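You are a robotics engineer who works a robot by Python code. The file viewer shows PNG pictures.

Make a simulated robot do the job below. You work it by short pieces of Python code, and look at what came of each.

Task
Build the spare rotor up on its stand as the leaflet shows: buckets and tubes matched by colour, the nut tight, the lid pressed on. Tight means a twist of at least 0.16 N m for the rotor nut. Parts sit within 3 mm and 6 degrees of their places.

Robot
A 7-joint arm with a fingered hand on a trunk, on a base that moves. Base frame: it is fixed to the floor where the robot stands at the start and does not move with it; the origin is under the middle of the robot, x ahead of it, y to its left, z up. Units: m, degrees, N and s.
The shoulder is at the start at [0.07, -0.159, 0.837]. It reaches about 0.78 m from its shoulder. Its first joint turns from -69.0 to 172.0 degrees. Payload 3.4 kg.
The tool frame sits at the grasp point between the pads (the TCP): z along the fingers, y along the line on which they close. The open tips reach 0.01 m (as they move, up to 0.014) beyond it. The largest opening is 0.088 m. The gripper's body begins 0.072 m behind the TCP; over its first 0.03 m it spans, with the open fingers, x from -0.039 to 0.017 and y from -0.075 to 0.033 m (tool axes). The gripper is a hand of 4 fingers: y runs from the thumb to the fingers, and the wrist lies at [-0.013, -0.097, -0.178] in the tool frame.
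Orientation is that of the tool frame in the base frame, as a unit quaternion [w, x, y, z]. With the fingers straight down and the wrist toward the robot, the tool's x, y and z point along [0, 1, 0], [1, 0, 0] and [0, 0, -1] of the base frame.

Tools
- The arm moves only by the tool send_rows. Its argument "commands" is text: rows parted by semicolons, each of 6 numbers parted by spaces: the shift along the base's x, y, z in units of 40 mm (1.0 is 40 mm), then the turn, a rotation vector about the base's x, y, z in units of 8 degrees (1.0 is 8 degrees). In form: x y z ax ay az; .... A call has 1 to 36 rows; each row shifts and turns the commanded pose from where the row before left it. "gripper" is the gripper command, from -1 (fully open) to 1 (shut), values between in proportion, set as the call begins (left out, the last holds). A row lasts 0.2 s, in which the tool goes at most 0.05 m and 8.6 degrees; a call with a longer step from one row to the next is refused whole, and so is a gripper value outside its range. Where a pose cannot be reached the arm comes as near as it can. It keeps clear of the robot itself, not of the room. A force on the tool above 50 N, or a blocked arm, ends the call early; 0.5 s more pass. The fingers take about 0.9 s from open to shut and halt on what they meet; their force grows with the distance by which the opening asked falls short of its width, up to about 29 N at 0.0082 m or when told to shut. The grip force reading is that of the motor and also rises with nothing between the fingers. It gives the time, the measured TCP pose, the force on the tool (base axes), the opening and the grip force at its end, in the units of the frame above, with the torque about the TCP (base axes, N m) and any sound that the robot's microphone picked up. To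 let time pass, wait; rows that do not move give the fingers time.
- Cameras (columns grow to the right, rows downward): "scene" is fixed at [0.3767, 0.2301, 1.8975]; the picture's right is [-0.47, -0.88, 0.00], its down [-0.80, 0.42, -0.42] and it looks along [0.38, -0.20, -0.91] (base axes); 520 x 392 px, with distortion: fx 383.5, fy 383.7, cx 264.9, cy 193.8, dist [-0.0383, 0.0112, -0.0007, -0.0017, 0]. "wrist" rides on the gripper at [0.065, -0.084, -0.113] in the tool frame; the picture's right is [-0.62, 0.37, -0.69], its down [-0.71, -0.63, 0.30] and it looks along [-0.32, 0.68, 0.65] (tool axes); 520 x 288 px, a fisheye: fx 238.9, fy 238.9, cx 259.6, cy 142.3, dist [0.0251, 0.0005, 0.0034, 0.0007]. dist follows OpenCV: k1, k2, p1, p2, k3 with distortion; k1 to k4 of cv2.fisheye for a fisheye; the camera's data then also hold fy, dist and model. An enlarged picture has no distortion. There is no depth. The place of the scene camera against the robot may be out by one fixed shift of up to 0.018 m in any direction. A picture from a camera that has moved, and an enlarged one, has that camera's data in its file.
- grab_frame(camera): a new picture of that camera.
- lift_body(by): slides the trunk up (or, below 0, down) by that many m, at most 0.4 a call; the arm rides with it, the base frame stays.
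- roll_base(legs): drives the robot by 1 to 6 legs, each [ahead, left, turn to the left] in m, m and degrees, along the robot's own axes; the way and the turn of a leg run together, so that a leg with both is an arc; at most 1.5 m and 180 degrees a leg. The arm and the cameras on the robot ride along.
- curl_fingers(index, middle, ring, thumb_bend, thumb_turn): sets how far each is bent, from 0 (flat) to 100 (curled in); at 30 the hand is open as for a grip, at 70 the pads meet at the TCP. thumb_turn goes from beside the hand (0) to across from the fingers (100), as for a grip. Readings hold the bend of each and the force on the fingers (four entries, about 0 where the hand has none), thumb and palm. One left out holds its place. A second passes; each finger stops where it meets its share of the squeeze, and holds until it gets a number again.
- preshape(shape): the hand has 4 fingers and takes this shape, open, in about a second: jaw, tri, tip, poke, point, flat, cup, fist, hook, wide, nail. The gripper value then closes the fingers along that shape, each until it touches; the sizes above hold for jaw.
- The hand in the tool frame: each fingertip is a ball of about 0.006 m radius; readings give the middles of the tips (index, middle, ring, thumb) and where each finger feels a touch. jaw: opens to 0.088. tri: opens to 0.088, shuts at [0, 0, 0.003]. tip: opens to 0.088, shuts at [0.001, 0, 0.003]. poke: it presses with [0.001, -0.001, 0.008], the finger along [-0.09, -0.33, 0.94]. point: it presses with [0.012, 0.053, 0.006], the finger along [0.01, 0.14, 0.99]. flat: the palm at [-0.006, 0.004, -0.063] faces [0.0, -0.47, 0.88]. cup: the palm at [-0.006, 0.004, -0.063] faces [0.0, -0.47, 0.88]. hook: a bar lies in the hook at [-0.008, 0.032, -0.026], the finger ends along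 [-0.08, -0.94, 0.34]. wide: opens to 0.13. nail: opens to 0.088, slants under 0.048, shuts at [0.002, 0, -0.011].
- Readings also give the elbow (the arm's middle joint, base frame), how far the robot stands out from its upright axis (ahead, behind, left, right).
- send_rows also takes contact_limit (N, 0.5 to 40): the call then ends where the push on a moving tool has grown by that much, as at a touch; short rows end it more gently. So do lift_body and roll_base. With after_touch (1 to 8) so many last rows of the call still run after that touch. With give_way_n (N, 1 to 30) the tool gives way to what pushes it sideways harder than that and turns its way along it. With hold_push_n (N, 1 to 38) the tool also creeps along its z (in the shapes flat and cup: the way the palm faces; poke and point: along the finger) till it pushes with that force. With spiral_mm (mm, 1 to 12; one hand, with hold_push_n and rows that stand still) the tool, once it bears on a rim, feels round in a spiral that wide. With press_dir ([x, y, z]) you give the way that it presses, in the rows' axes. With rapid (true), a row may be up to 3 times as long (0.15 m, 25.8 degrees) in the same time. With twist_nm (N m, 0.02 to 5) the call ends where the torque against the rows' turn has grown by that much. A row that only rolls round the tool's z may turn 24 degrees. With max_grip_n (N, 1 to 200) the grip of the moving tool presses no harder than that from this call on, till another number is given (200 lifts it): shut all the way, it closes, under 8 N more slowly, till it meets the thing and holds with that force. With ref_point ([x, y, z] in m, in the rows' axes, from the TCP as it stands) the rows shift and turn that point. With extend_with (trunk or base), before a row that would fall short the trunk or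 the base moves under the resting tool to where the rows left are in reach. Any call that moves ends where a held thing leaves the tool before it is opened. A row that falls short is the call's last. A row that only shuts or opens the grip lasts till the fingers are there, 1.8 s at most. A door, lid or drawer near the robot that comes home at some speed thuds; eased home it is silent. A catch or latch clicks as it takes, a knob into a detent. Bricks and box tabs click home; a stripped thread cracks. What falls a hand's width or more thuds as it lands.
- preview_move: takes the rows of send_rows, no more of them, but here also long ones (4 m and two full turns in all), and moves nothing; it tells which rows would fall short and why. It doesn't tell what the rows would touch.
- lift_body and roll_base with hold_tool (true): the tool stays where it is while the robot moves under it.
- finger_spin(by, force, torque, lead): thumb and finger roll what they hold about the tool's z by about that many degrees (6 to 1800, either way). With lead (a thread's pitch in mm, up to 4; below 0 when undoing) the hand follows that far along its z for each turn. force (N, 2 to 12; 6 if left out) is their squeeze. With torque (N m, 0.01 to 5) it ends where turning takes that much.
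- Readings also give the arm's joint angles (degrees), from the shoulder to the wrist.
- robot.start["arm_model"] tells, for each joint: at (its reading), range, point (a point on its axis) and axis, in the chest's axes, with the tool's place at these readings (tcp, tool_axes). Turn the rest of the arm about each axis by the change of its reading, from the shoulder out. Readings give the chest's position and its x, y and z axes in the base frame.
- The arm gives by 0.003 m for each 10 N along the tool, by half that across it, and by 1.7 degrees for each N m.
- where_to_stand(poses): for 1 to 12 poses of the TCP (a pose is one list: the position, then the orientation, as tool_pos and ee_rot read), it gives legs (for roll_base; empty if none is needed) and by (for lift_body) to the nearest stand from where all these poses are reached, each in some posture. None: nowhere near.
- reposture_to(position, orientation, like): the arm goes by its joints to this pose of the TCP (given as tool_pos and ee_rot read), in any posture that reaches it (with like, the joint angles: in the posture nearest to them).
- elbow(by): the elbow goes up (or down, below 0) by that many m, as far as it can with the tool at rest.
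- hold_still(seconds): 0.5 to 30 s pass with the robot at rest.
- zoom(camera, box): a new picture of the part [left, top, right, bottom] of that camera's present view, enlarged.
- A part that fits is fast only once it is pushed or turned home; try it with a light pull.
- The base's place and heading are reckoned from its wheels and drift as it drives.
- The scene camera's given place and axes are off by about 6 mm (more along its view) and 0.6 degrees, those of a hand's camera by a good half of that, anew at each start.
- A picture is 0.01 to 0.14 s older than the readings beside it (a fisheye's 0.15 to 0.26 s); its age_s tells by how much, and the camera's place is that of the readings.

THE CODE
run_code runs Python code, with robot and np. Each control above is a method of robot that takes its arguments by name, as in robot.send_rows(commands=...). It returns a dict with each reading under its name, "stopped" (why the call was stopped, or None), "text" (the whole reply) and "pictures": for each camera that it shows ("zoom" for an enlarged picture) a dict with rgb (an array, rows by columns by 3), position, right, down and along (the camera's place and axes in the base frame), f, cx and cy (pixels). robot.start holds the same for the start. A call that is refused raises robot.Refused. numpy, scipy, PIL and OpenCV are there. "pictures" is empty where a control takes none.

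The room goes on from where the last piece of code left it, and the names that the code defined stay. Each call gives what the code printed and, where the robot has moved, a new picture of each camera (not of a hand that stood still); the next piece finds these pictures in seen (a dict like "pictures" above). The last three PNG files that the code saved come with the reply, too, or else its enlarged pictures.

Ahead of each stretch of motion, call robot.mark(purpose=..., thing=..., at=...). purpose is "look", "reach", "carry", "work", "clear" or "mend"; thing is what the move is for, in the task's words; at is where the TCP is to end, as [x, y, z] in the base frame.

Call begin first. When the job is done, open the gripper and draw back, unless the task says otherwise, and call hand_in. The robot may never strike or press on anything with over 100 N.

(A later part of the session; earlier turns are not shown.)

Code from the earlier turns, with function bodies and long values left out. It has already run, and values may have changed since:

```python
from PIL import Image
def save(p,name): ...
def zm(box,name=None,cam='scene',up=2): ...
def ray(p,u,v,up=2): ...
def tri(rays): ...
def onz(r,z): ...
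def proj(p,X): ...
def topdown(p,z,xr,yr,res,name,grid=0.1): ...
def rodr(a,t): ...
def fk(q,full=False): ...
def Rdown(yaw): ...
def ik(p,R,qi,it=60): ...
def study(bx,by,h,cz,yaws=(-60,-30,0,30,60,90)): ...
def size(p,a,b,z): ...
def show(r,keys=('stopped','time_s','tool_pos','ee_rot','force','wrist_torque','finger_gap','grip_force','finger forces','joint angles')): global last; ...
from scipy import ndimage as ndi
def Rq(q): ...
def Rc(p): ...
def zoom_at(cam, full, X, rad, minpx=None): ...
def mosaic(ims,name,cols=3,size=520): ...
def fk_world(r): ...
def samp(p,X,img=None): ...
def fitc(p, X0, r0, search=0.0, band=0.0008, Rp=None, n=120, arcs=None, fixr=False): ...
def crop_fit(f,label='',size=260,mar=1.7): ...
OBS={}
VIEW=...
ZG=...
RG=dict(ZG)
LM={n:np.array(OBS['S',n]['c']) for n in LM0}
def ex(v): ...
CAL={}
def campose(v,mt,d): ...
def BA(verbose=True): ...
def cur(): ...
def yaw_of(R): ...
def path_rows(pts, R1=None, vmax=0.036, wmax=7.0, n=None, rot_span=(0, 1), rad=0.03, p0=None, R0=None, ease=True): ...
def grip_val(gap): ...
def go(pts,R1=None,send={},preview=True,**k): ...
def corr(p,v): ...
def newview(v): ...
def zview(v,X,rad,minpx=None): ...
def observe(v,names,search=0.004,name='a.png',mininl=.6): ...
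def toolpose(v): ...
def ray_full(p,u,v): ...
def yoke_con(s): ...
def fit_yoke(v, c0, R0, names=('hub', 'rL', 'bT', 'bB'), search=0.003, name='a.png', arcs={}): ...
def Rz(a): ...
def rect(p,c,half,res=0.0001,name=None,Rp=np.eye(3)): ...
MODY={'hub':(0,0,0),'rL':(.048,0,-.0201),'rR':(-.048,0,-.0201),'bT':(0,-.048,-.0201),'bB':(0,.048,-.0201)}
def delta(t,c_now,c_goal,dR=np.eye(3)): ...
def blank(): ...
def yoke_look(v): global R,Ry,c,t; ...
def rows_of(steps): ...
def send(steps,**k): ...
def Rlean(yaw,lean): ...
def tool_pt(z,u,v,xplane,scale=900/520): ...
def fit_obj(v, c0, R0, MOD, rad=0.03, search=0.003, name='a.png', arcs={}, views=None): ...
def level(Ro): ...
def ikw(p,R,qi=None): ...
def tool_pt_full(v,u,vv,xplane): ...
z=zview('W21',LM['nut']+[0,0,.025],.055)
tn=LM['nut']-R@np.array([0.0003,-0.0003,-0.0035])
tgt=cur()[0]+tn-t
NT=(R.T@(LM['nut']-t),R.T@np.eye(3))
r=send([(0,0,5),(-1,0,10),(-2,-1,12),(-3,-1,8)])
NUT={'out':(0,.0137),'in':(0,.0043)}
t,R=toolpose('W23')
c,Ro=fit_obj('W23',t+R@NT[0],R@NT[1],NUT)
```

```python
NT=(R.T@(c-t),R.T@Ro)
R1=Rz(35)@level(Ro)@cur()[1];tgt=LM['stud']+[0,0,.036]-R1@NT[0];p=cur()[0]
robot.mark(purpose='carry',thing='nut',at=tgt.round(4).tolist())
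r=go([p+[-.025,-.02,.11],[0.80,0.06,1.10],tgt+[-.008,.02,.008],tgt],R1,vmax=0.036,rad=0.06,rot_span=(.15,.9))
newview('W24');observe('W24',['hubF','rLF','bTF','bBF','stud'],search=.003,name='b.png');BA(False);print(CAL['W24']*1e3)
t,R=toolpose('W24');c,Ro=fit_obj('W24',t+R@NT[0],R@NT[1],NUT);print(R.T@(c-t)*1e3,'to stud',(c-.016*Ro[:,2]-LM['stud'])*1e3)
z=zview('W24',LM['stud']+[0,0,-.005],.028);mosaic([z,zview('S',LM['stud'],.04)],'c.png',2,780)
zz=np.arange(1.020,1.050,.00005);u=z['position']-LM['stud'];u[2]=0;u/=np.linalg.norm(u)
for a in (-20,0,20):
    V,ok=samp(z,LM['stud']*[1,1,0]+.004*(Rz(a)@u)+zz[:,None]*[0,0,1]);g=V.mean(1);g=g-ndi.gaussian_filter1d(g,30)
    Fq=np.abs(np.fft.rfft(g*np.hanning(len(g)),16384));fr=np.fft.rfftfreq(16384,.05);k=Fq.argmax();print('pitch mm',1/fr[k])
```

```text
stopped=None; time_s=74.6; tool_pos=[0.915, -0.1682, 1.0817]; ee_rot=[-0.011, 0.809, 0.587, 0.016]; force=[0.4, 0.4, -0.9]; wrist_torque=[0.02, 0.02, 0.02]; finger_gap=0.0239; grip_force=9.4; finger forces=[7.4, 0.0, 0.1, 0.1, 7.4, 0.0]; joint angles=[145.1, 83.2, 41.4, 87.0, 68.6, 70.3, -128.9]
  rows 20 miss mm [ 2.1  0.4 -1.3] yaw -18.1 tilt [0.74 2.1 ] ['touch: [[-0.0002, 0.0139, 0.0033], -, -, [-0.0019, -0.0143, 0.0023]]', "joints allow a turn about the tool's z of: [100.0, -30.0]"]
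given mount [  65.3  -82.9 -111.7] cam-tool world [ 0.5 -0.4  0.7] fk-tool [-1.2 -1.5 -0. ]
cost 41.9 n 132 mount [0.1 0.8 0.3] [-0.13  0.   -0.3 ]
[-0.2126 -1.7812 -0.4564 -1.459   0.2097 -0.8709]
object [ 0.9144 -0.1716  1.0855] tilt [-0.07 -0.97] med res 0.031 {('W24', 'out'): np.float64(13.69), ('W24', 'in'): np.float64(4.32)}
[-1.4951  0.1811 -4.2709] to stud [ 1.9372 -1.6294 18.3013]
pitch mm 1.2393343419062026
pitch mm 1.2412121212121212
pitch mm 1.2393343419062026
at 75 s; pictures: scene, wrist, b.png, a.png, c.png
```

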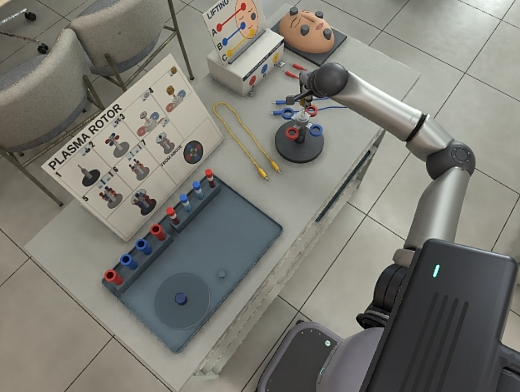

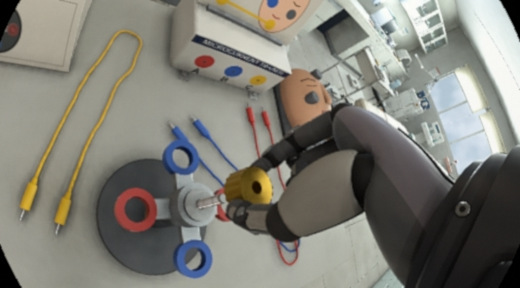

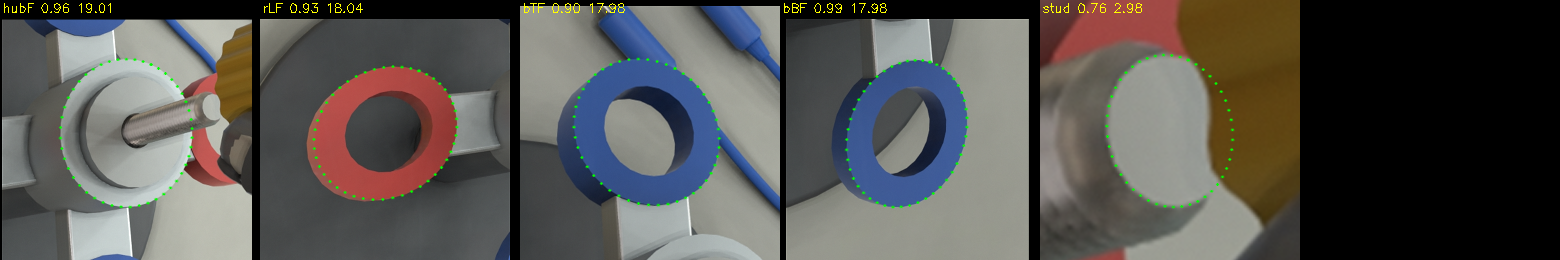

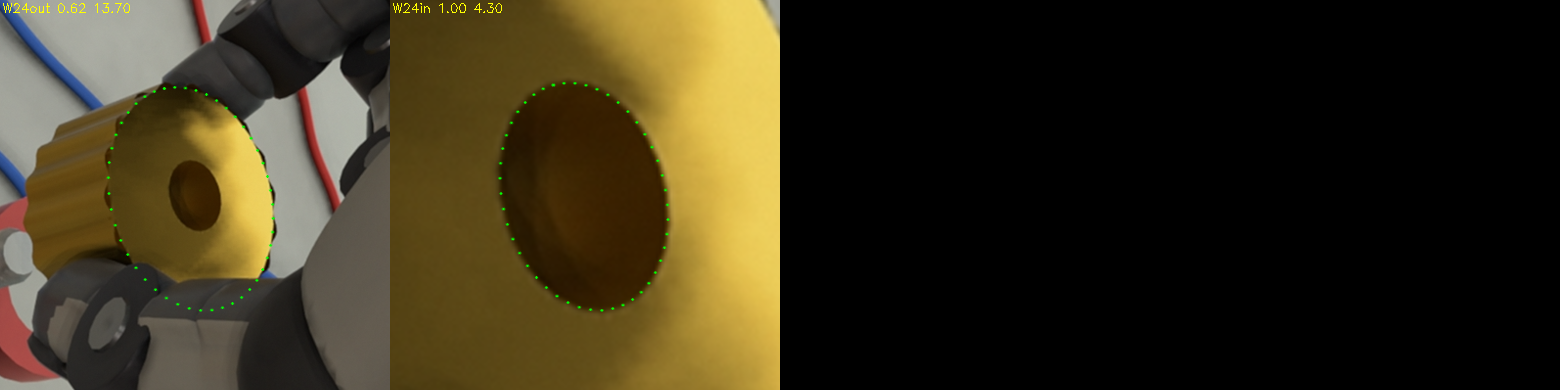

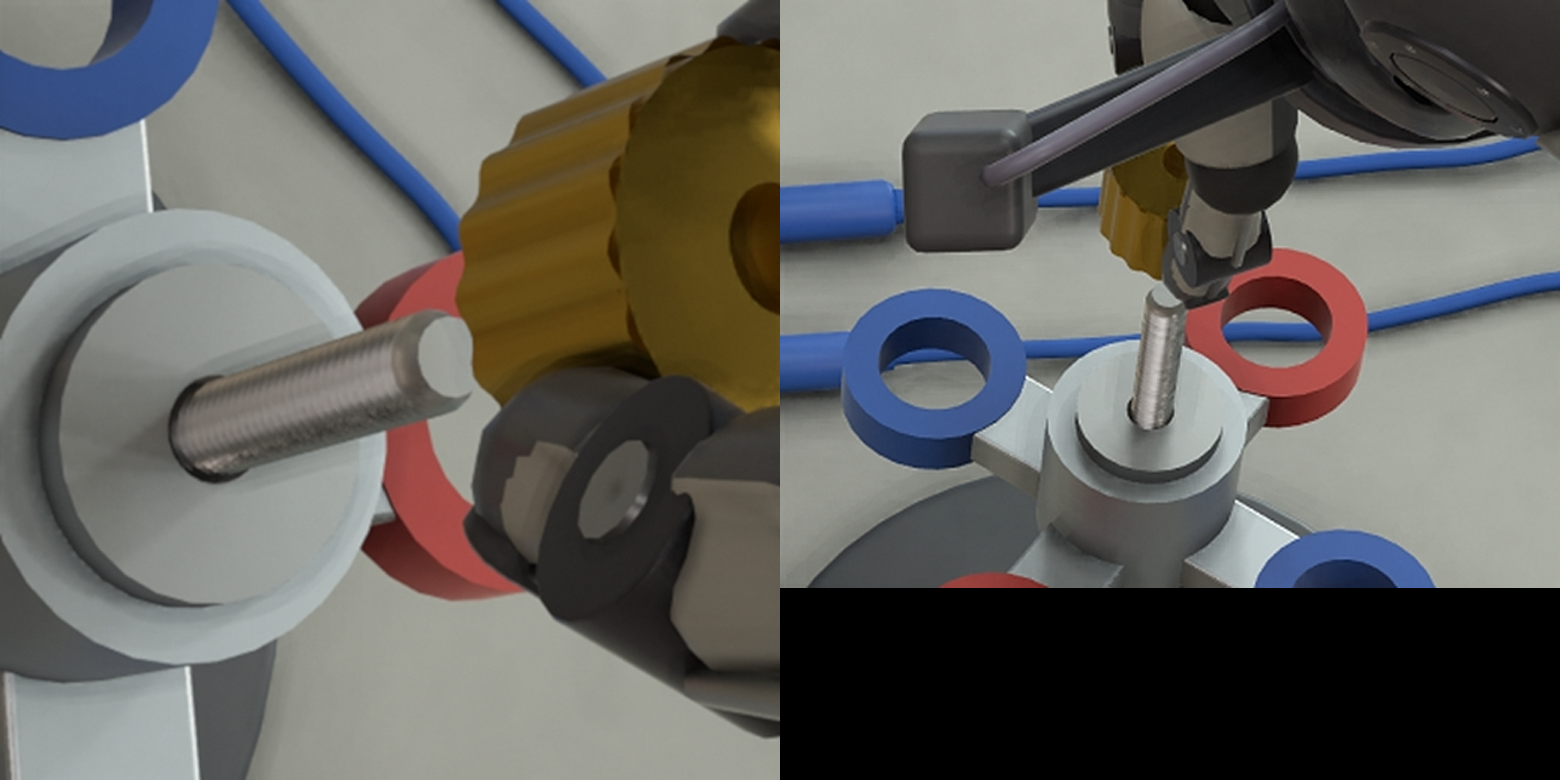

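```python
for (v,n),f in list(OBS.items()):
    if n=='nut':
        p=corr(f['pic'],v);a=fitc(p,LM['nut'],.0137);b=fitc(p,LM['nut'],.0043)
        if a and b: print(v,round(a['r']*1e3,3),round(a['inl'],2),((a['c']-LM['nut'])*1e3).round(2),round(b['r']*1e3,3))
print(LM['nut'],LM['washer'],LM['stud'],LM['hubF'])
f=fitc(zview('W24',LM['hubF'],.025),LM['hubF']+[0,0,.004],.014,search=.001);print('washer top if 4 mm',f['r'],f['c']-LM['stud'])
```

```text
S 13.633 1.0 [-0.08  0.05  0.  ] 4.306
W1 13.755 0.83 [-0.04  0.11  0.  ] 4.29
W10 13.636 0.85 [ 0.02 -0.    0.  ] 4.339
W11 13.658 0.46 [0.02 0.01 0.  ] 4.346
W12 13.672 0.21 [-0.1  -0.03  0.  ] 4.351
W13 13.678 0.38 [-0.03  0.03  0.  ] 4.35
W14 13.65 0.52 [-0.02  0.04  0.  ] 4.341
W20 13.659 1.0 [-0.01 -0.04  0.  ] 4.325
W21 13.655 0.79 [ 0.02 -0.01  0.  ] 4.336
W22 13.651 0.72 [-0.    0.01  0.  ] 4.338
[0.7474 0.3542 0.9008] [0.7717 0.2906 0.8887] [ 0.9125 -0.1697  1.0512] [ 0.9128 -0.1694  1.0129]
washer top if 4 mm 0.01394960586634424 [-0.0004  0.0004 -0.0343]
at 75 s; pictures: 307_zoom.png
```

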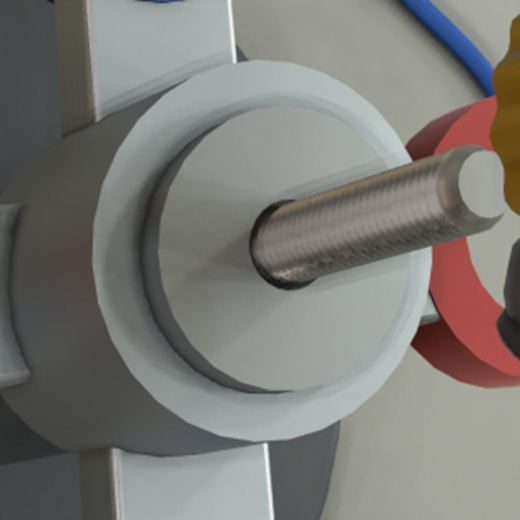

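```python
NUT={'out':(0,.013655),'in':(0,.004336)}
c,Ro=fit_obj('W24',c,Ro,NUT,search=0,name=None);print(R.T@(c-t)*1e3,'to stud',(c-.015*Ro[:,2]-LM['stud'])*1e3)
NT=(R.T@(c-t),R.T@Ro)
tgt,R1=delta(t,c,LM['stud']+[0,0,.018],level(Ro))
robot.mark(purpose='carry',thing='nut',at=tgt.round(4).tolist())
r=go([tgt],R1,n=4)
def nut_look(v,name='a.png',lms=('rLF','bTF','bBF','hubF')):
    global t,R,c,Ro,NT
    newview(v);observe(v,list(lms),search=.003,name=None);BA(False)
    t,R=toolpose(v);c,Ro=fit_obj(v,t+R@NT[0],R@NT[1],NUT,name=name);NT=(R.T@(c-t),R.T@Ro)
    print('in tool',NT[0]*1e3,'bottom to stud tip',(c-.015*Ro[:,2]-LM['stud'])*1e3,'bottom over hub top %.1f'%((c[2]-.015-LM['hubF'][2])*1e3))
nut_look('W25')
```

```text
object [ 0.9144 -0.1716  1.0855] tilt [-0.12 -0.89] med res 0.02 {('W24', 'out'): np.float64(13.67), ('W24', 'in'): np.float64(4.33)}
[-1.482   0.1692 -4.3039] to stud [ 1.9419 -1.6533 19.3343]
stopped=None; time_s=75.8; tool_pos=[0.9109, -0.1661, 1.0675]; ee_rot=[-0.006, 0.809, 0.587, 0.013]; force=[0.4, -0.8, -1.0]; wrist_torque=[0.01, -0.02, -0.01]; finger_gap=0.0239; grip_force=8.6; finger forces=[7.6, 0.0, 0.0, 0.0, 7.7, 0.0]; joint angles=[144.4, 84.4, 40.5, 89.4, 66.3, 69.6, -126.8]
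  rows 4 miss mm [-2.2  0.3  2.2] yaw -18.1 tilt [0.8  1.43] ['touch: [[-0.0003, 0.0139, 0.0029], -, -, [-0.0019, -0.0142, 0.0026]]', "joints allow a turn about the tool's z of: [100.0, -30.0]"]
given mount [  66.4  -83.  -110.1] cam-tool world [ 0.7  0.7 -0.8] fk-tool [-1.2 -0.5 -0.5]
cost 42.2 n 136 mount [0.1 0.8 0.3] [-0.13  0.   -0.3 ]
object [ 0.9107 -0.168   1.0712] tilt [-0.26 -0.04] med res 0.024 {('W25', 'out'): np.float64(13.67), ('W25', 'in'): np.float64(4.33)}
in tool [-1.6392  0.3535 -4.0587] bottom to stud tip [-1.6957  1.7064  5.0707] bottom over hub top 43.3
at 76 s; pictures: scene, wrist, a.png
```

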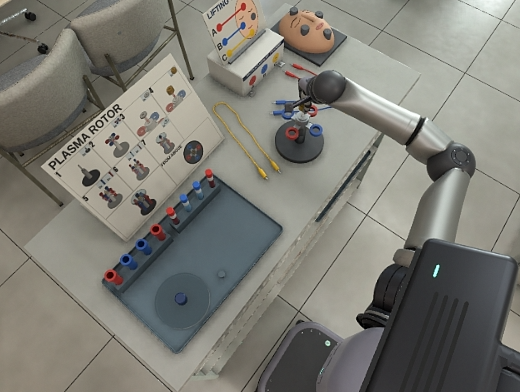

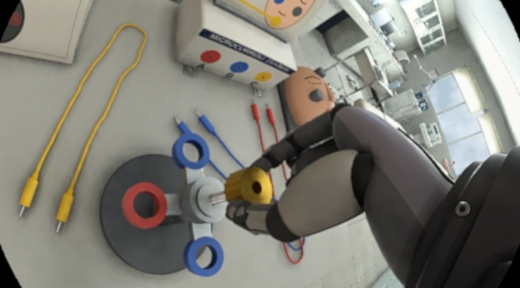

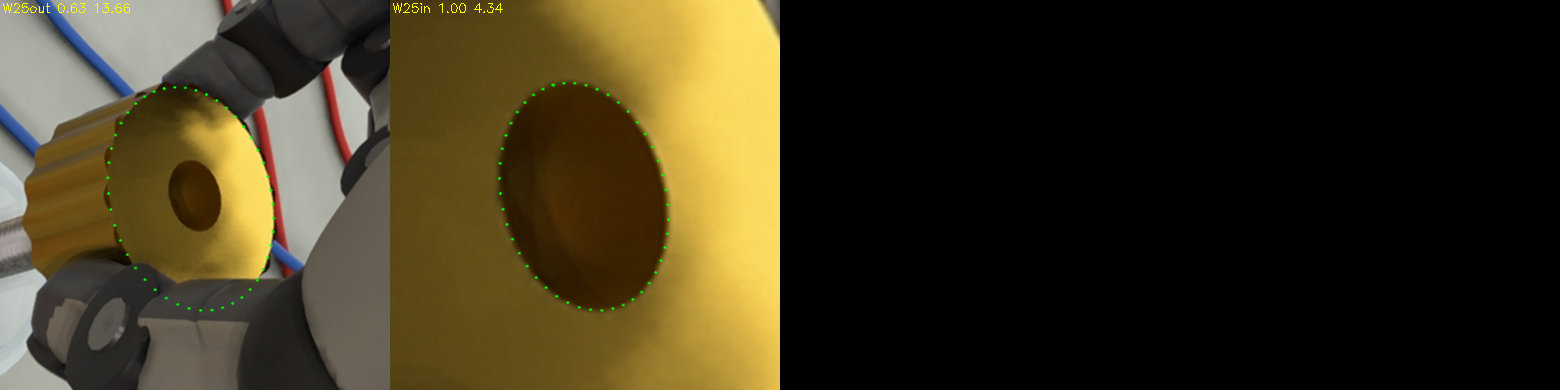

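```python
r=show(robot.hold_still(seconds=0.6))
nut_look('W26')
```

```text
stopped=None; time_s=76.4; tool_pos=[0.9109, -0.1661, 1.0675]; ee_rot=[-0.005, 0.81, 0.587, 0.012]; force=[-0.4, -0.6, -1.2]; wrist_torque=[-0.02, 0.0, -0.01]; finger_gap=0.024; grip_force=9.3; finger forces=[7.6, 0.0, 0.0, 0.0, 7.6, 0.1]; joint angles=[144.4, 84.4, 40.6, 89.4, 66.3, 69.6, -126.8]
given mount [  66.   -83.1 -110.4] cam-tool world [ 0.6  0.3 -0.6] fk-tool [-1.  -0.3  0.2]
cost 42.8 n 140 mount [0.1 0.8 0.3] [-0.14  0.01 -0.3 ]
object [ 0.9108 -0.1674  1.0712] tilt [-0.29 -0.37] med res 0.025 {('W26', 'out'): np.float64(13.68), ('W26', 'in'): np.float64(4.32)}
in tool [-1.1795  0.2891 -4.0818] bottom to stud tip [-1.6617  2.4284  4.9664] bottom over hub top 43.2
at 76 s; pictures: scene, wrist, a.png
```

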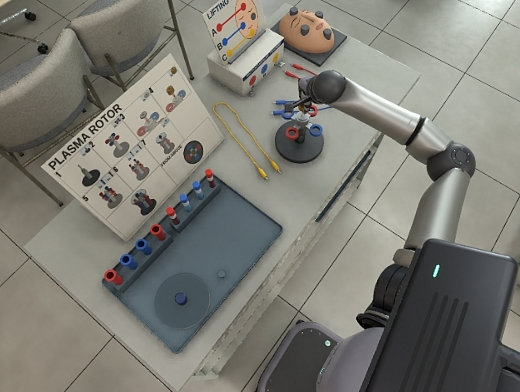

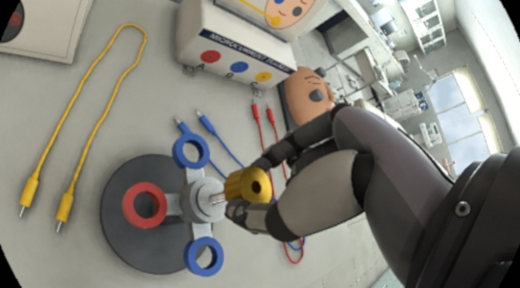

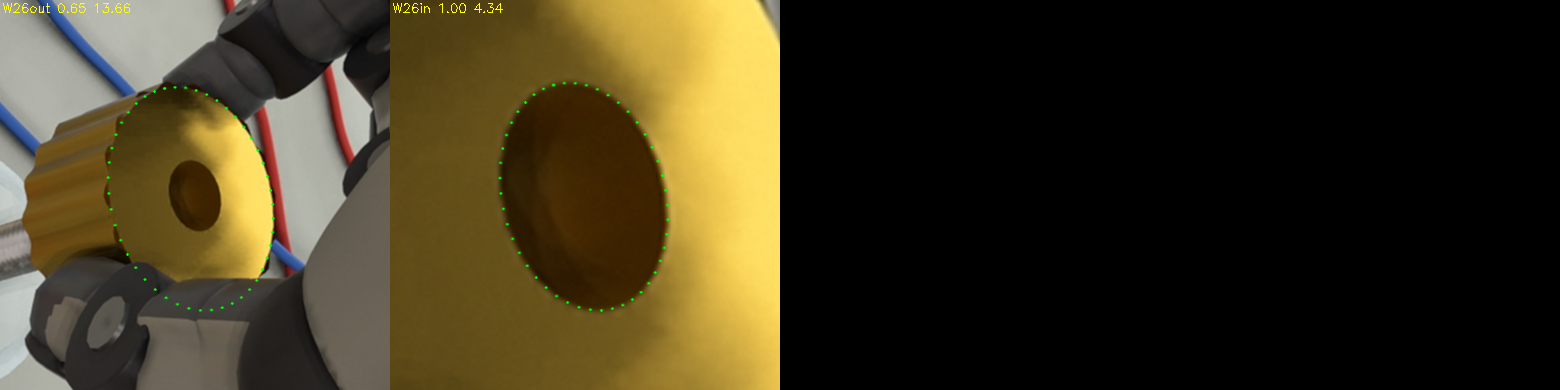

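```python
robot.mark(purpose='carry',thing='nut',at=(cur()[0]+[.0015,-.002,-.003]).round(4).tolist())
r=send([(0.75,-1.05,-1.5),(0.75,-1.05,-1.5),(0,0,0)])
nut_look('W27')
```

```text
stopped=None; time_s=77.3; tool_pos=[0.9116, -0.1681, 1.0627]; ee_rot=[-0.005, 0.81, 0.587, 0.012]; force=[0.2, 0.1, 0.3]; wrist_torque=[0.03, 0.01, 0.0]; finger_gap=0.024; grip_force=9.1; finger forces=[7.7, 0.1, 0.1, 0.0, 7.5, 0.0]; joint angles=[144.1, 84.4, 40.3, 89.1, 66.3, 68.9, -126.8]
  moved mm [ 0.7 -2.  -4.8] yaw -18.1 ['touch: [[0.0003, 0.0133, 0.0027], -, -, [0.0, -0.0144, 0.0021]]', "joints allow a turn about the tool's z of: [100.0, -30.0]"]
given mount [  66.5  -82.6 -112.2] cam-tool world [1.2 0.6 1.2] fk-tool [-0.5  0.5  1.8]
cost 43.9 n 144 mount [0.1 0.8 0.2] [-0.14  0.01 -0.29]
object [ 0.9119 -0.1688  1.0678] tilt [-0.29 -0.4 ] med res 0.026 {('W27', 'out'): np.float64(13.67), ('W27', 'in'): np.float64(4.32)}
in tool [-1.1619  0.3098 -4.2124] bottom to stud tip [-0.5424  1.1148  1.5061] bottom over hub top 39.8
at 77 s; pictures: scene, wrist, a.png
```

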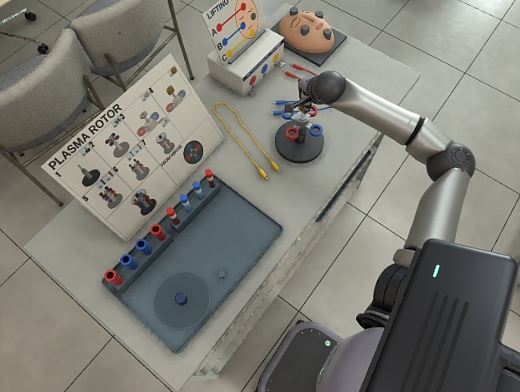

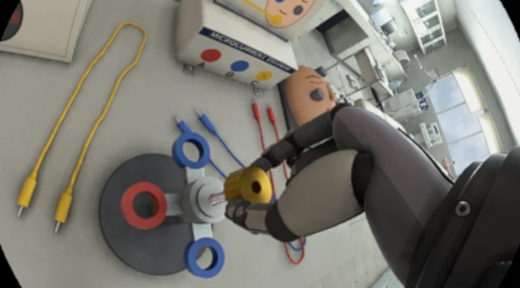

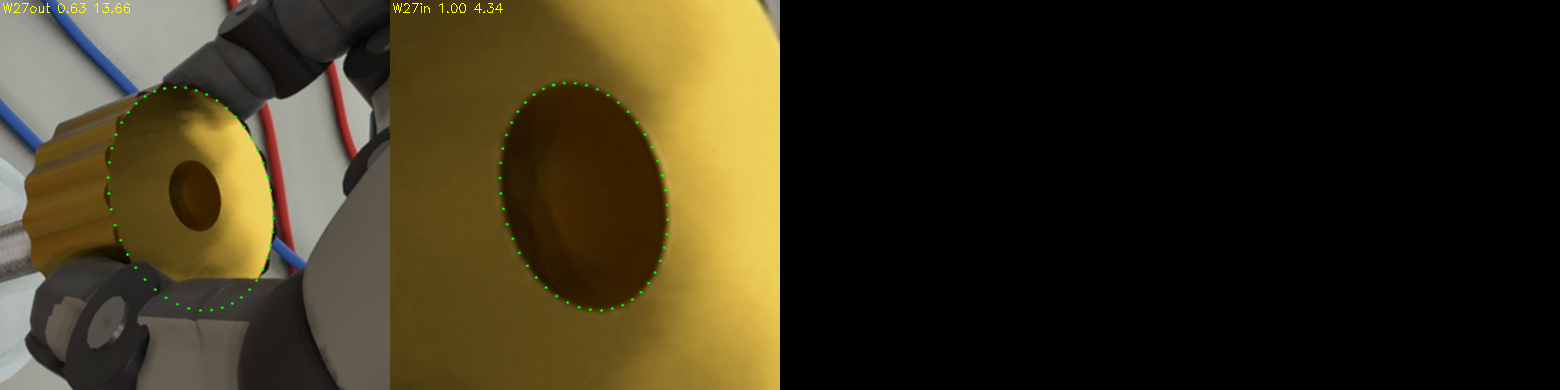

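```python
robot.mark(purpose='carry',thing='nut',at=(cur()[0]+[.0004,-.0008,-.036]).round(4).tolist())
r=send([(0.4,-0.8,-1),(0,0,-2),(0,0,-2),(0,0,-2),(0,0,-2)]+[(0,0,-3)]*10,contact_limit=3)
nut_look('W28',lms=('rLF','bTF','bBF'))
```

```text
stopped=stopped in row 15: the force on the tool changed by as much as was asked; the commanded pose now lies on the row's line, as far along as the tool got; time_s=80.8; tool_pos=[0.9126, -0.1693, 1.033]; ee_rot=[-0.006, 0.809, 0.587, 0.013]; force=[-0.2, -0.1, 1.2]; wrist_torque=[-0.02, -0.02, -0.01]; finger_gap=0.024; grip_force=8.7; finger forces=[8.4, 0.1, 0.0, 0.0, 8.2, 0.0]; joint angles=[141.5, 85.1, 38.1, 89.5, 64.8, 64.6, -124.5]
  moved mm [  1.   -1.2 -29.7] yaw -18.1 ['touch: [[-0.0003, 0.0137, 0.0026], -, -, [-0.0001, -0.0137, 0.0013]]', "joints allow a turn about the tool's z of: [100.0, -30.0]", "stopped in row 15: the force on the tool changed by as much as was asked; the commanded pose now lies on the row's line, as far along as the tool got"]
given mount [  65.9  -83.3 -111.8] cam-tool world [0.3 0.3 0.8] fk-tool [-1.2  0.6  1. ]
cost 44.1 n 147 mount [0.1 0.8 0.2] [-0.14  0.01 -0.29]
object [ 0.9128 -0.1702  1.0381] tilt [-0.28  0.27] med res 0.064 {('W28', 'out'): np.float64(13.65), ('W28', 'in'): np.float64(3.97)}
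in tool [-0.8403  0.5139 -4.9262] bottom to stud tip [  0.3304  -0.4316 -28.1308] bottom over hub top 10.2
at 81 s; pictures: scene, wrist, a.png
```

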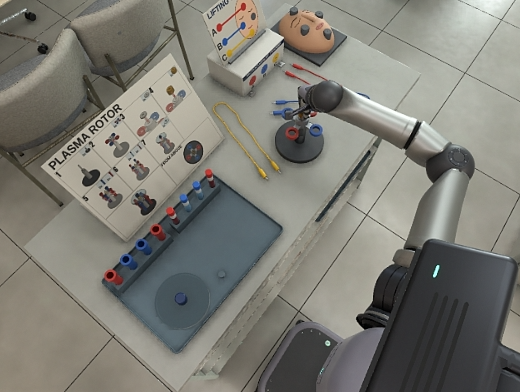

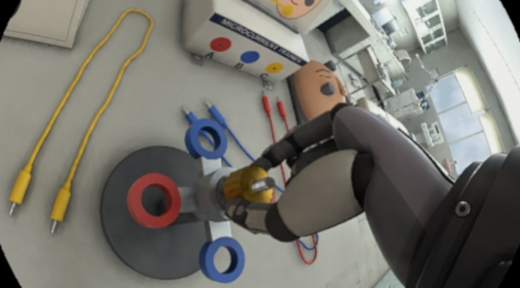

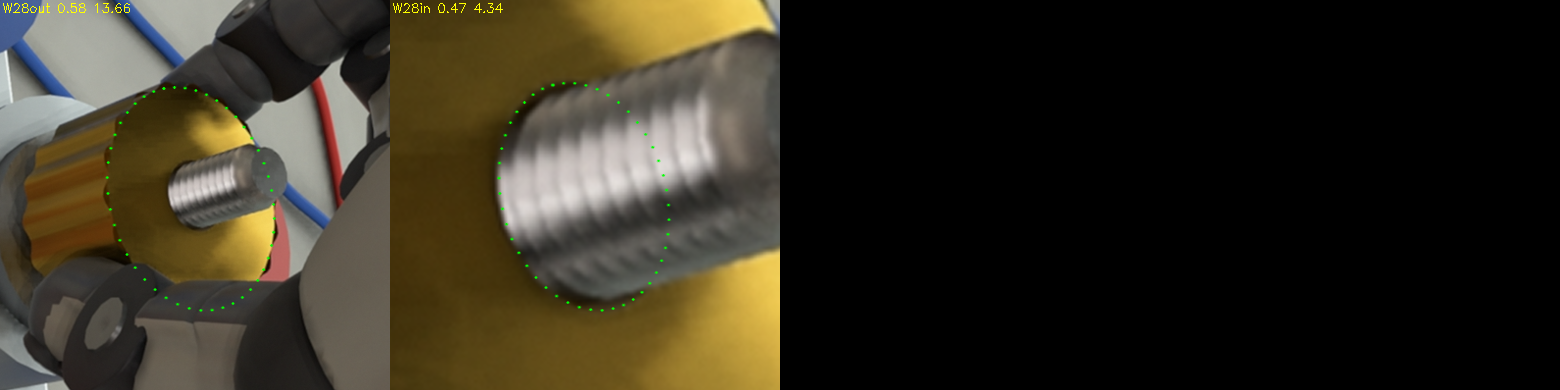

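```python
robot.mark(purpose='work',thing='nut',at=(cur()[0]+[0,0,-.002]).round(4).tolist())
r=show(robot.finger_spin(by=540,lead=1.25,force=6,torque=0.2));print(r['text'])
nut_look('W29',lms=('rLF','bTF','bBF'))
```

```text
stopped=None; time_s=107.2; tool_pos=[0.9116, -0.1694, 1.031]; ee_rot=[-0.006, 0.809, 0.587, 0.013]; force=[-0.9, 0.0, 0.5]; wrist_torque=[0.04, 0.0, -0.02]; finger_gap=0.0321; grip_force=0.2; finger forces=[0.0, 0.0, 0.0, 0.0, 0.1, 0.0]; joint angles=[141.3, 85.1, 38.0, 89.7, 64.6, 64.4, -124.2]
time_s: 107.2
tool_pos: [0.9116, -0.1694, 1.031]
ee_rot: [-0.006, 0.809, 0.587, 0.013]
force: [-0.9, 0.0, 0.5]
wrist_torque: [0.04, 0.0, -0.02]
finger_gap: 0.0321
grip_force: 0.2
shape: tip
bend: [56.0, 95.0, 98.0, 57.0, 100.0]
finger forces: [0.0, 0.0, 0.0, 0.0, 0.1, 0.0]
fingertips: [[0.0044, 0.0208, 0.003], [-0.0063, -0.0023, -0.043], [-0.0209, -0.0056, -0.0497], [-0.004, -0.0218, 0.0013]]
joint angles: [141.3, 85.1, 38.0, 89.7, 64.6, 64.4, -124.2]
elbow: [0.5471, -0.2758, 1.2111]
trunk travel left (down, up): [-0.816, 0.024]
robot x, y, heading: [0.242, 0.0604, 27.6]
stands out: [0.526, 0.245, 0.262, 0.559]
chest position: [0.2437, 0.0561, 1.1928]
chest axes: [[0.8865, 0.4628, -0.0002], [-0.4628, 0.8865, 0.002], [0.0011, -0.0016, 1.0]]
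fingers rolled: 538.0
strokes: 13
given mount [  66.1  -84.  -112.7] cam-tool world [-0.3  0.7  1.7] fk-tool [-0.3  1.2  1.2]
cost 44.6 n 150 mount [0.1 0.9 0.1] [-0.14  0.01 -0.28]
object [ 0.9127 -0.1702  1.036 ] tilt [-0.26  0.41] med res 0.052 {('W29', 'out'): np.float64(13.66), ('W29', 'in'): np.float64(3.88)}
in tool [-0.9951  0.9323 -4.6796] bottom to stud tip [  0.2675  -0.4816 -30.3208] bottom over hub top 8.0
at 107 s; pictures: scene, wrist, a.png
```

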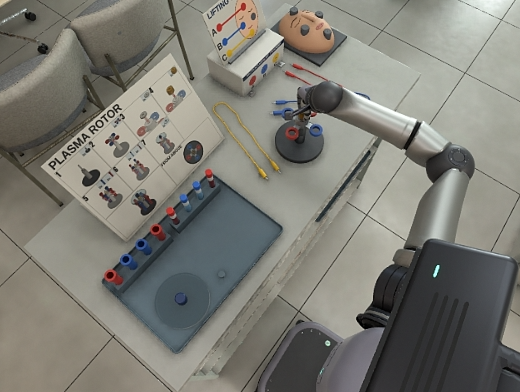

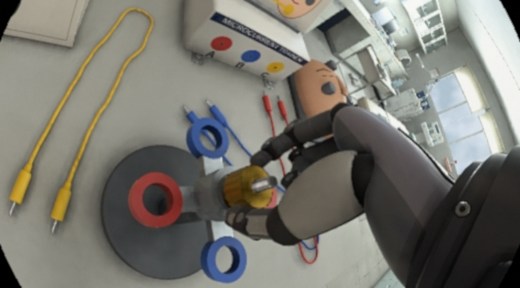

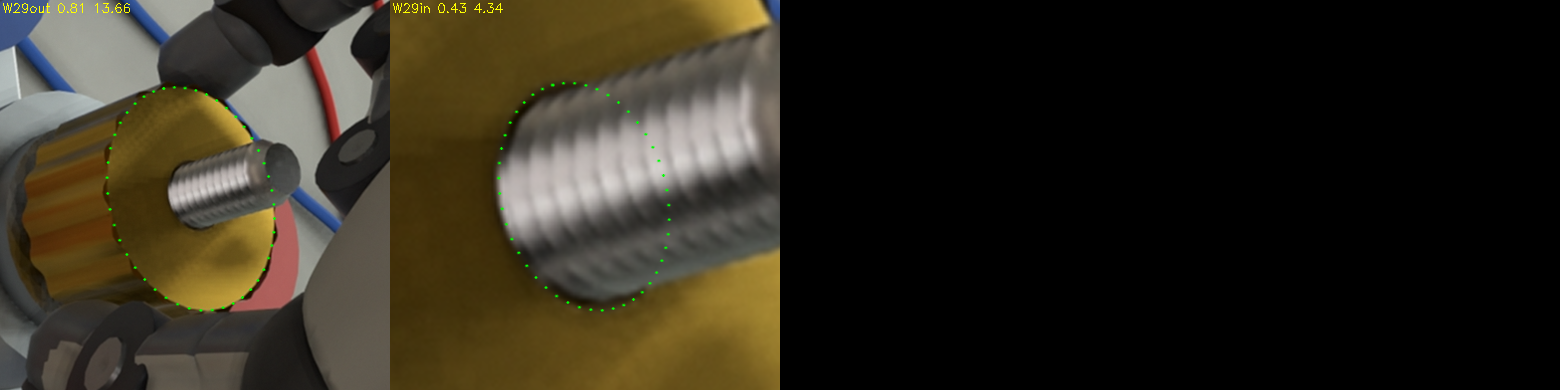

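```python
robot.mark(purpose='work',thing='nut',at=(cur()[0]+[0,0,-.003]).round(4).tolist())
r=show(robot.finger_spin(by=1150,lead=1.25,force=6,torque=0.22));print(r['text'])
nut_look('W30',lms=())
z=zview('W30',LM['hubF'],.075);mosaic([z,zview('S',LM['hubF'],.1)],'c.png',2,780)
```

```text
stopped=None; time_s=173.2; tool_pos=[0.9053, -0.1679, 1.0186]; ee_rot=[-0.009, 0.997, -0.071, -0.001]; force=[-0.7, -1.0, 1.7]; wrist_torque=[-0.05, 0.03, 0.01]; finger_gap=0.0289; grip_force=0.0; finger forces=[2.7, 0.1, 0.0, 0.1, 0.2, 0.0]; joint angles=[119.0, 51.8, 35.5, 58.9, 91.2, 93.9, -56.9]
time_s: 173.2
tool_pos: [0.9053, -0.1679, 1.0186]
ee_rot: [-0.009, 0.997, -0.071, -0.001]
force: [-0.7, -1.0, 1.7]
mean force: [-0.84, -0.39, 2.32]
wrist_torque: [-0.05, 0.03, 0.01]
finger_gap: 0.0289
grip_force: 0.0
shape: tip
bend: [58.0, 100.0, 100.0, 58.0, 100.0]
finger forces: [2.7, 0.1, 0.0, 0.1, 0.2, 0.0]
fingertips: [[0.0005, 0.02, 0.003], [-0.007, -0.0019, -0.0487], [-0.0209, -0.0023, -0.0554], [-0.0022, -0.0172, 0.0018]]
touch: [[0.0012, 0.0179, 0.0074], -, -, -]
joint angles: [119.0, 51.8, 35.5, 58.9, 91.2, 93.9, -56.9]
elbow: [0.6318, -0.1573, 1.2643]
trunk travel left (down, up): [-0.816, 0.024]
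robot x, y, heading: [0.242, 0.0604, 27.6]
stands out: [0.612, 0.245, 0.262, 0.546]
chest position: [0.2435, 0.0563, 1.1928]
chest axes: [[0.8865, 0.4628, -0.0002], [-0.4628, 0.8865, 0.0018], [0.001, -0.0015, 1.0]]
fingers rolled: 870.0
strokes: 20
given mount [  64.5  -84.1 -111.5] cam-tool world [-1.   0.7  0.5] fk-tool [-1.9 -0.1  1.5]
cost 44.6 n 150 mount [0.1 0.9 0.1] [-0.14  0.01 -0.28]
Traceback (most recent call last):
  File "code56", line 4, in <module>
    nut_look('W30',lms=())
    ~~~~~~~~^^^^^^^^^^^^^^
  File "code51", line 11, in nut_look
    t,R=toolpose(v);c,Ro=fit_obj(v,t+R@NT[0],R@NT[1],NUT,name=name);NT=(R.T@(c-t),R.T@Ro)
                         ~~~~~~~^^^^^^^^^^^^^^^^^^^^^^^^^^^^^^^^^^^
  File "code37", line 16, in fit_obj
    o=least_squares(res,np.zeros(5),loss='cauchy',f_scale=.1,x_scale=1e-3);c=c+o.x[:3];Ro=Ro@ex([o.x[3],o.x[4],0])
  File "code37", line 15, in res
    return np.concatenate(o)*1e3
           ~~~~~~~~~~~~~~^^^
ValueError: need at least one array to concatenate
at 173 s; pictures: scene, wrist, 350_zoom.png
```

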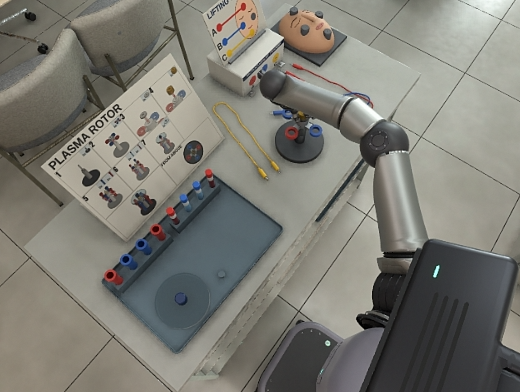

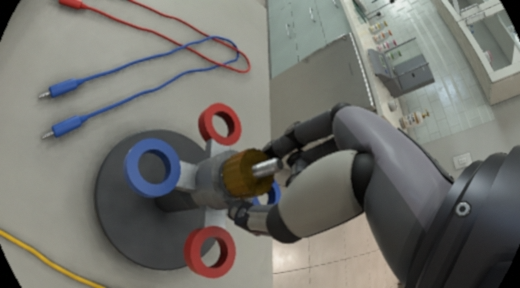

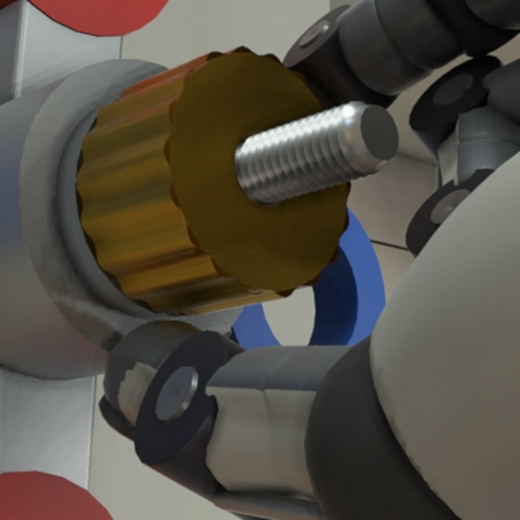

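```python
print({k:v for k,v in r.items() if k not in('pictures','text')})
ims=[]
for n in ('rLF','bBF','bTF','rRF'):
    f=fitc(zview('S',LM[n],.028),LM[n],.018,search=.004);ims.append(crop_fit(f,n));print(n,((f['c']-LM[n])*1e3).round(2),round(f['inl'],2))
mosaic(ims,'b.png',4,260)
observe('W30',['rLF','bTF','rRF'],search=.004,name=None);BA(False);print(CAL['W30']*1e3)
t,R=toolpose('W30');c,Ro=fit_obj('W30',np.array([0.9127,-0.1700,1.033]),np.eye(3),NUT);print('in tool',R.T@(c-t)*1e3,'top over hub',(c-LM['hubF'])*1e3)
z=zview('W30',LM['hubF']+[0,0,.01],.035);mosaic([z,zview('S',LM['hubF'],.06)],'c.png',2,780)
```

```text
{'stopped': None, 'time_s': 173.2, 'tool_pos': [0.9053, -0.1679, 1.0186], 'ee_rot': [-0.009, 0.997, -0.071, -0.001], 'force': [-0.7, -1.0, 1.7], 'mean force': [-0.84, -0.39, 2.32], 'wrist_torque': [-0.05, 0.03, 0.01], 'finger_gap': 0.0289, 'grip_force': 0.0, 'shape': 'tip', 'bend': [58.0, 100.0, 100.0, 58.0, 100.0], 'finger forces': [2.7, 0.1, 0.0, 0.1, 0.2, 0.0], 'fingertips': [[0.0005, 0.02, 0.003], [-0.007, -0.0019, -0.0487], [-0.0209, -0.0023, -0.0554], [-0.0022, -0.0172, 0.0018]], 'touch': [[0.0012, 0.0179, 0.0074], None, None, None], 'joint angles': [119.0, 51.8, 35.5, 58.9, 91.2, 93.9, -56.9], 'elbow': [0.6318, -0.1573, 1.2643], 'trunk travel left (down, up)': [-0.816, 0.024], 'robot x, y, heading': [0.242, 0.0604, 27.6], 'stands out': [0.612, 0.245, 0.262, 0.546], 'chest position': [0.2435, 0.0563, 1.1928], 'chest axes': [[0.8865, 0.4628, -0.0002], [-0.4628, 0.8865, 0.0018], [0.001, -0.0015, 1.0]], 'fingers rolled': 870.0, 'strokes': 20}
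rLF [1.86 0.74 0.  ] 0.96
bBF [-0.94  1.83  0.  ] 0.98
bTF [ 0.8  -1.99  0.  ] 0.75
rRF [1.16 3.98 0.  ] 0.62
  off W30 rLF [ 0.86 -0.25  0.29] 0.08
  off W30 bTF [-0.16  0.87 -0.17] -0.05
  off W30 rRF [-0.79 -0.76 -0.18] -0.05
cost 114.0 n 153 mount [-0.3  1.   0.6] [-0.16 -0.03 -0.34]
[-0.7633  0.9237  0.8175  2.8942  2.9703 15.3389]
object [ 0.9132 -0.17    1.033 ] tilt [-0.16 -1.36] med res 0.045 {('W30', 'out'): np.float64(14.76), ('W30', 'in'): np.float64(4.09)}
in tool [  8.8712   1.6698 -13.6402] top over hub [ 0.2122  0.0354 20.6281]
at 173 s; pictures: b.png, a.png, c.png
```

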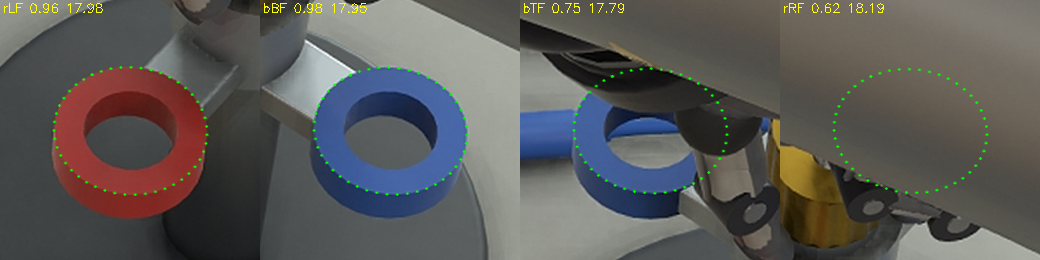

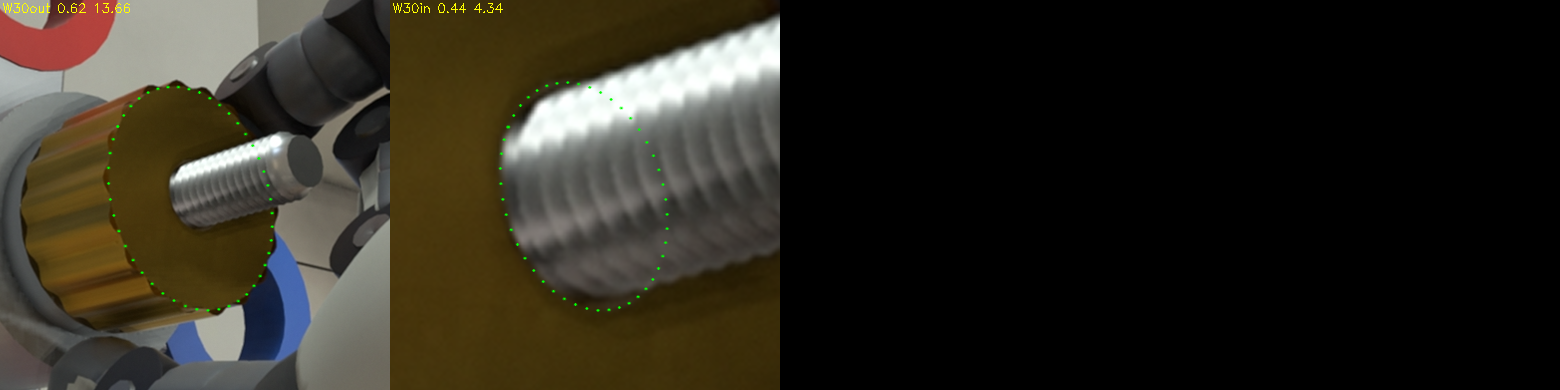

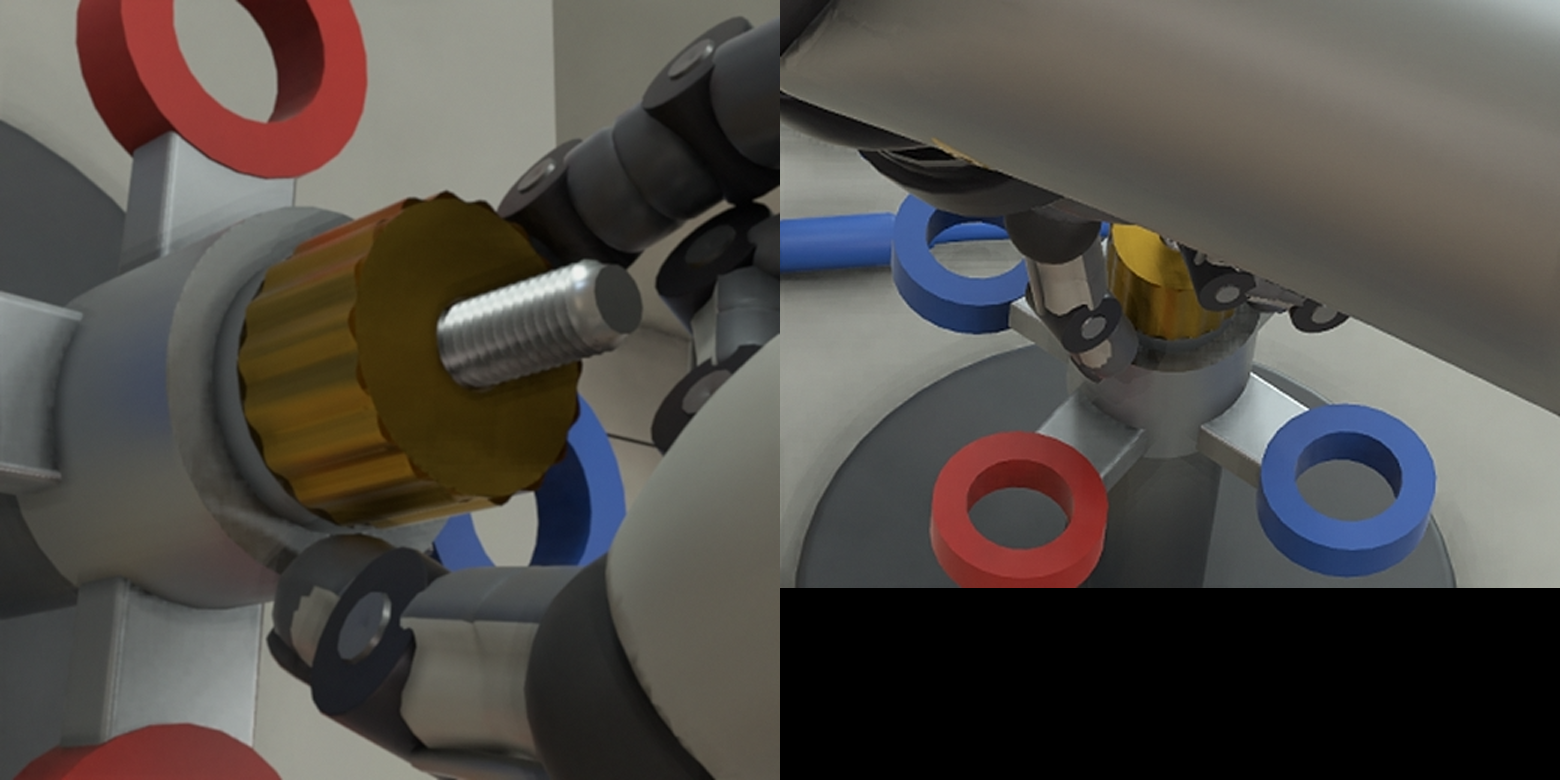

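```python
for k in [k for k in OBS if k[0]=='W30']: OBS.pop(k)
VIEW.pop('W30');CAL.pop('W30');BA(False)
NC=np.array([0.9128,-0.1700,1.033])
p=cur()[0];tgt=NC+[0,0,0.014]
robot.mark(purpose='mend',thing='nut',at=tgt.round(4).tolist())
r=send([(0,0,2.5)],gripper=grip_val(0.052))
r=go([tgt],Rdown(-42),n=10)
r=show(robot.preshape(shape='tri'));print(r['fingertips'])
def rings_new(s,yaw,z=1.0128):
    for n in MODY:
        LM[n+s]=np.array([0.9127,-0.1696,z])+Rz(yaw)@MODY[n];RG[n+s]=RG.get(n,n)
        if n!='hub': ZG[n+s]='ringF'
rings_new('G',112.3)
observe('S',['rLG','bBG','bTG'],search=.002,name='a.png',mininl=.7)
newview('W31');observe('W31',['rLG','bBG','bTG','stud'],search=.003,name='b.png');BA(False)
t,R=toolpose('W31');c,Ro=fit_obj('W31',NC,np.eye(3),NUT,name='c.png');print('in tool',R.T@(c-t)*1e3,'top over hub',(c-LM['hubF'])*1e3)
```

```text
cost 44.6 n 150 mount [0.1 0.9 0.1] [-0.14  0.01 -0.28]
stopped=None; time_s=174.0; tool_pos=[0.9052, -0.1679, 1.0225]; ee_rot=[-0.01, 0.997, -0.07, 0.001]; force=[0.3, -0.2, 0.0]; wrist_torque=[0.01, 0.0, -0.02]; finger_gap=0.0531; grip_force=0.1; finger forces=[0.1, 0.0, 0.0, 0.1, 0.0, 0.0]; joint angles=[119.4, 51.9, 35.5, 59.0, 91.2, 94.1, -57.1]
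  moved mm [-0.1  0.   3.9] yaw -98.0 ["joints allow a turn about the tool's z of: [30.0, -110.0]"]
stopped=None; time_s=176.6; tool_pos=[0.9131, -0.1697, 1.0468]; ee_rot=[0.0, 0.914, 0.407, 0.002]; force=[-0.4, -0.3, -0.6]; wrist_torque=[0.0, 0.0, 0.03]; finger_gap=0.0528; grip_force=0.1; finger forces=[0.0, 0.0, 0.0, 0.0, 0.0, 0.0]; joint angles=[143.2, 72.1, 29.1, 86.0, 67.8, 74.3, -97.7]
  rows 10 miss mm [ 0.3  0.3 -0.2] yaw -42.0 tilt [0.21 0.09] ["joints allow a turn about the tool's z of: [70.0, -50.0]"]
stopped=None; time_s=177.5; tool_pos=[0.9133, -0.1697, 1.0469]; ee_rot=[0.001, 0.914, 0.405, 0.001]; force=[-0.1, 0.0, -0.5]; wrist_torque=[0.01, 0.05, 0.01]; finger_gap=0.0788; grip_force=0.0; finger forces=[0.0, 0.0, 0.0, 0.0, 0.0, 0.1]; joint angles=[143.2, 72.1, 29.1, 86.0, 67.8, 74.3, -97.7]
[[0.0072, 0.0503, 0.0023], [-0.007, 0.0449, 0.0041], [-0.0209, -0.0066, -0.0467], [-0.0004, -0.05, 0.0017]]
given mount [  65.6  -84.4 -111.7] cam-tool world [-0.7  0.7  0.7] fk-tool [-1.5 -0.3  0.4]
cost 45.3 n 156 mount [-0.   1.   0.3] [-0.14  0.01 -0.3 ]
object [ 0.9126 -0.1699  1.0336] tilt [0.07 0.49] med res 0.049 {('W31', 'out'): np.float64(13.67), ('W31', 'in'): np.float64(4.11)}
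in tool [ 0.1336 -0.2119 13.3716] top over hub [-0.3292 -0.2274 20.8322]
at 178 s; pictures: scene, wrist, a.png, b.png, c.png
```

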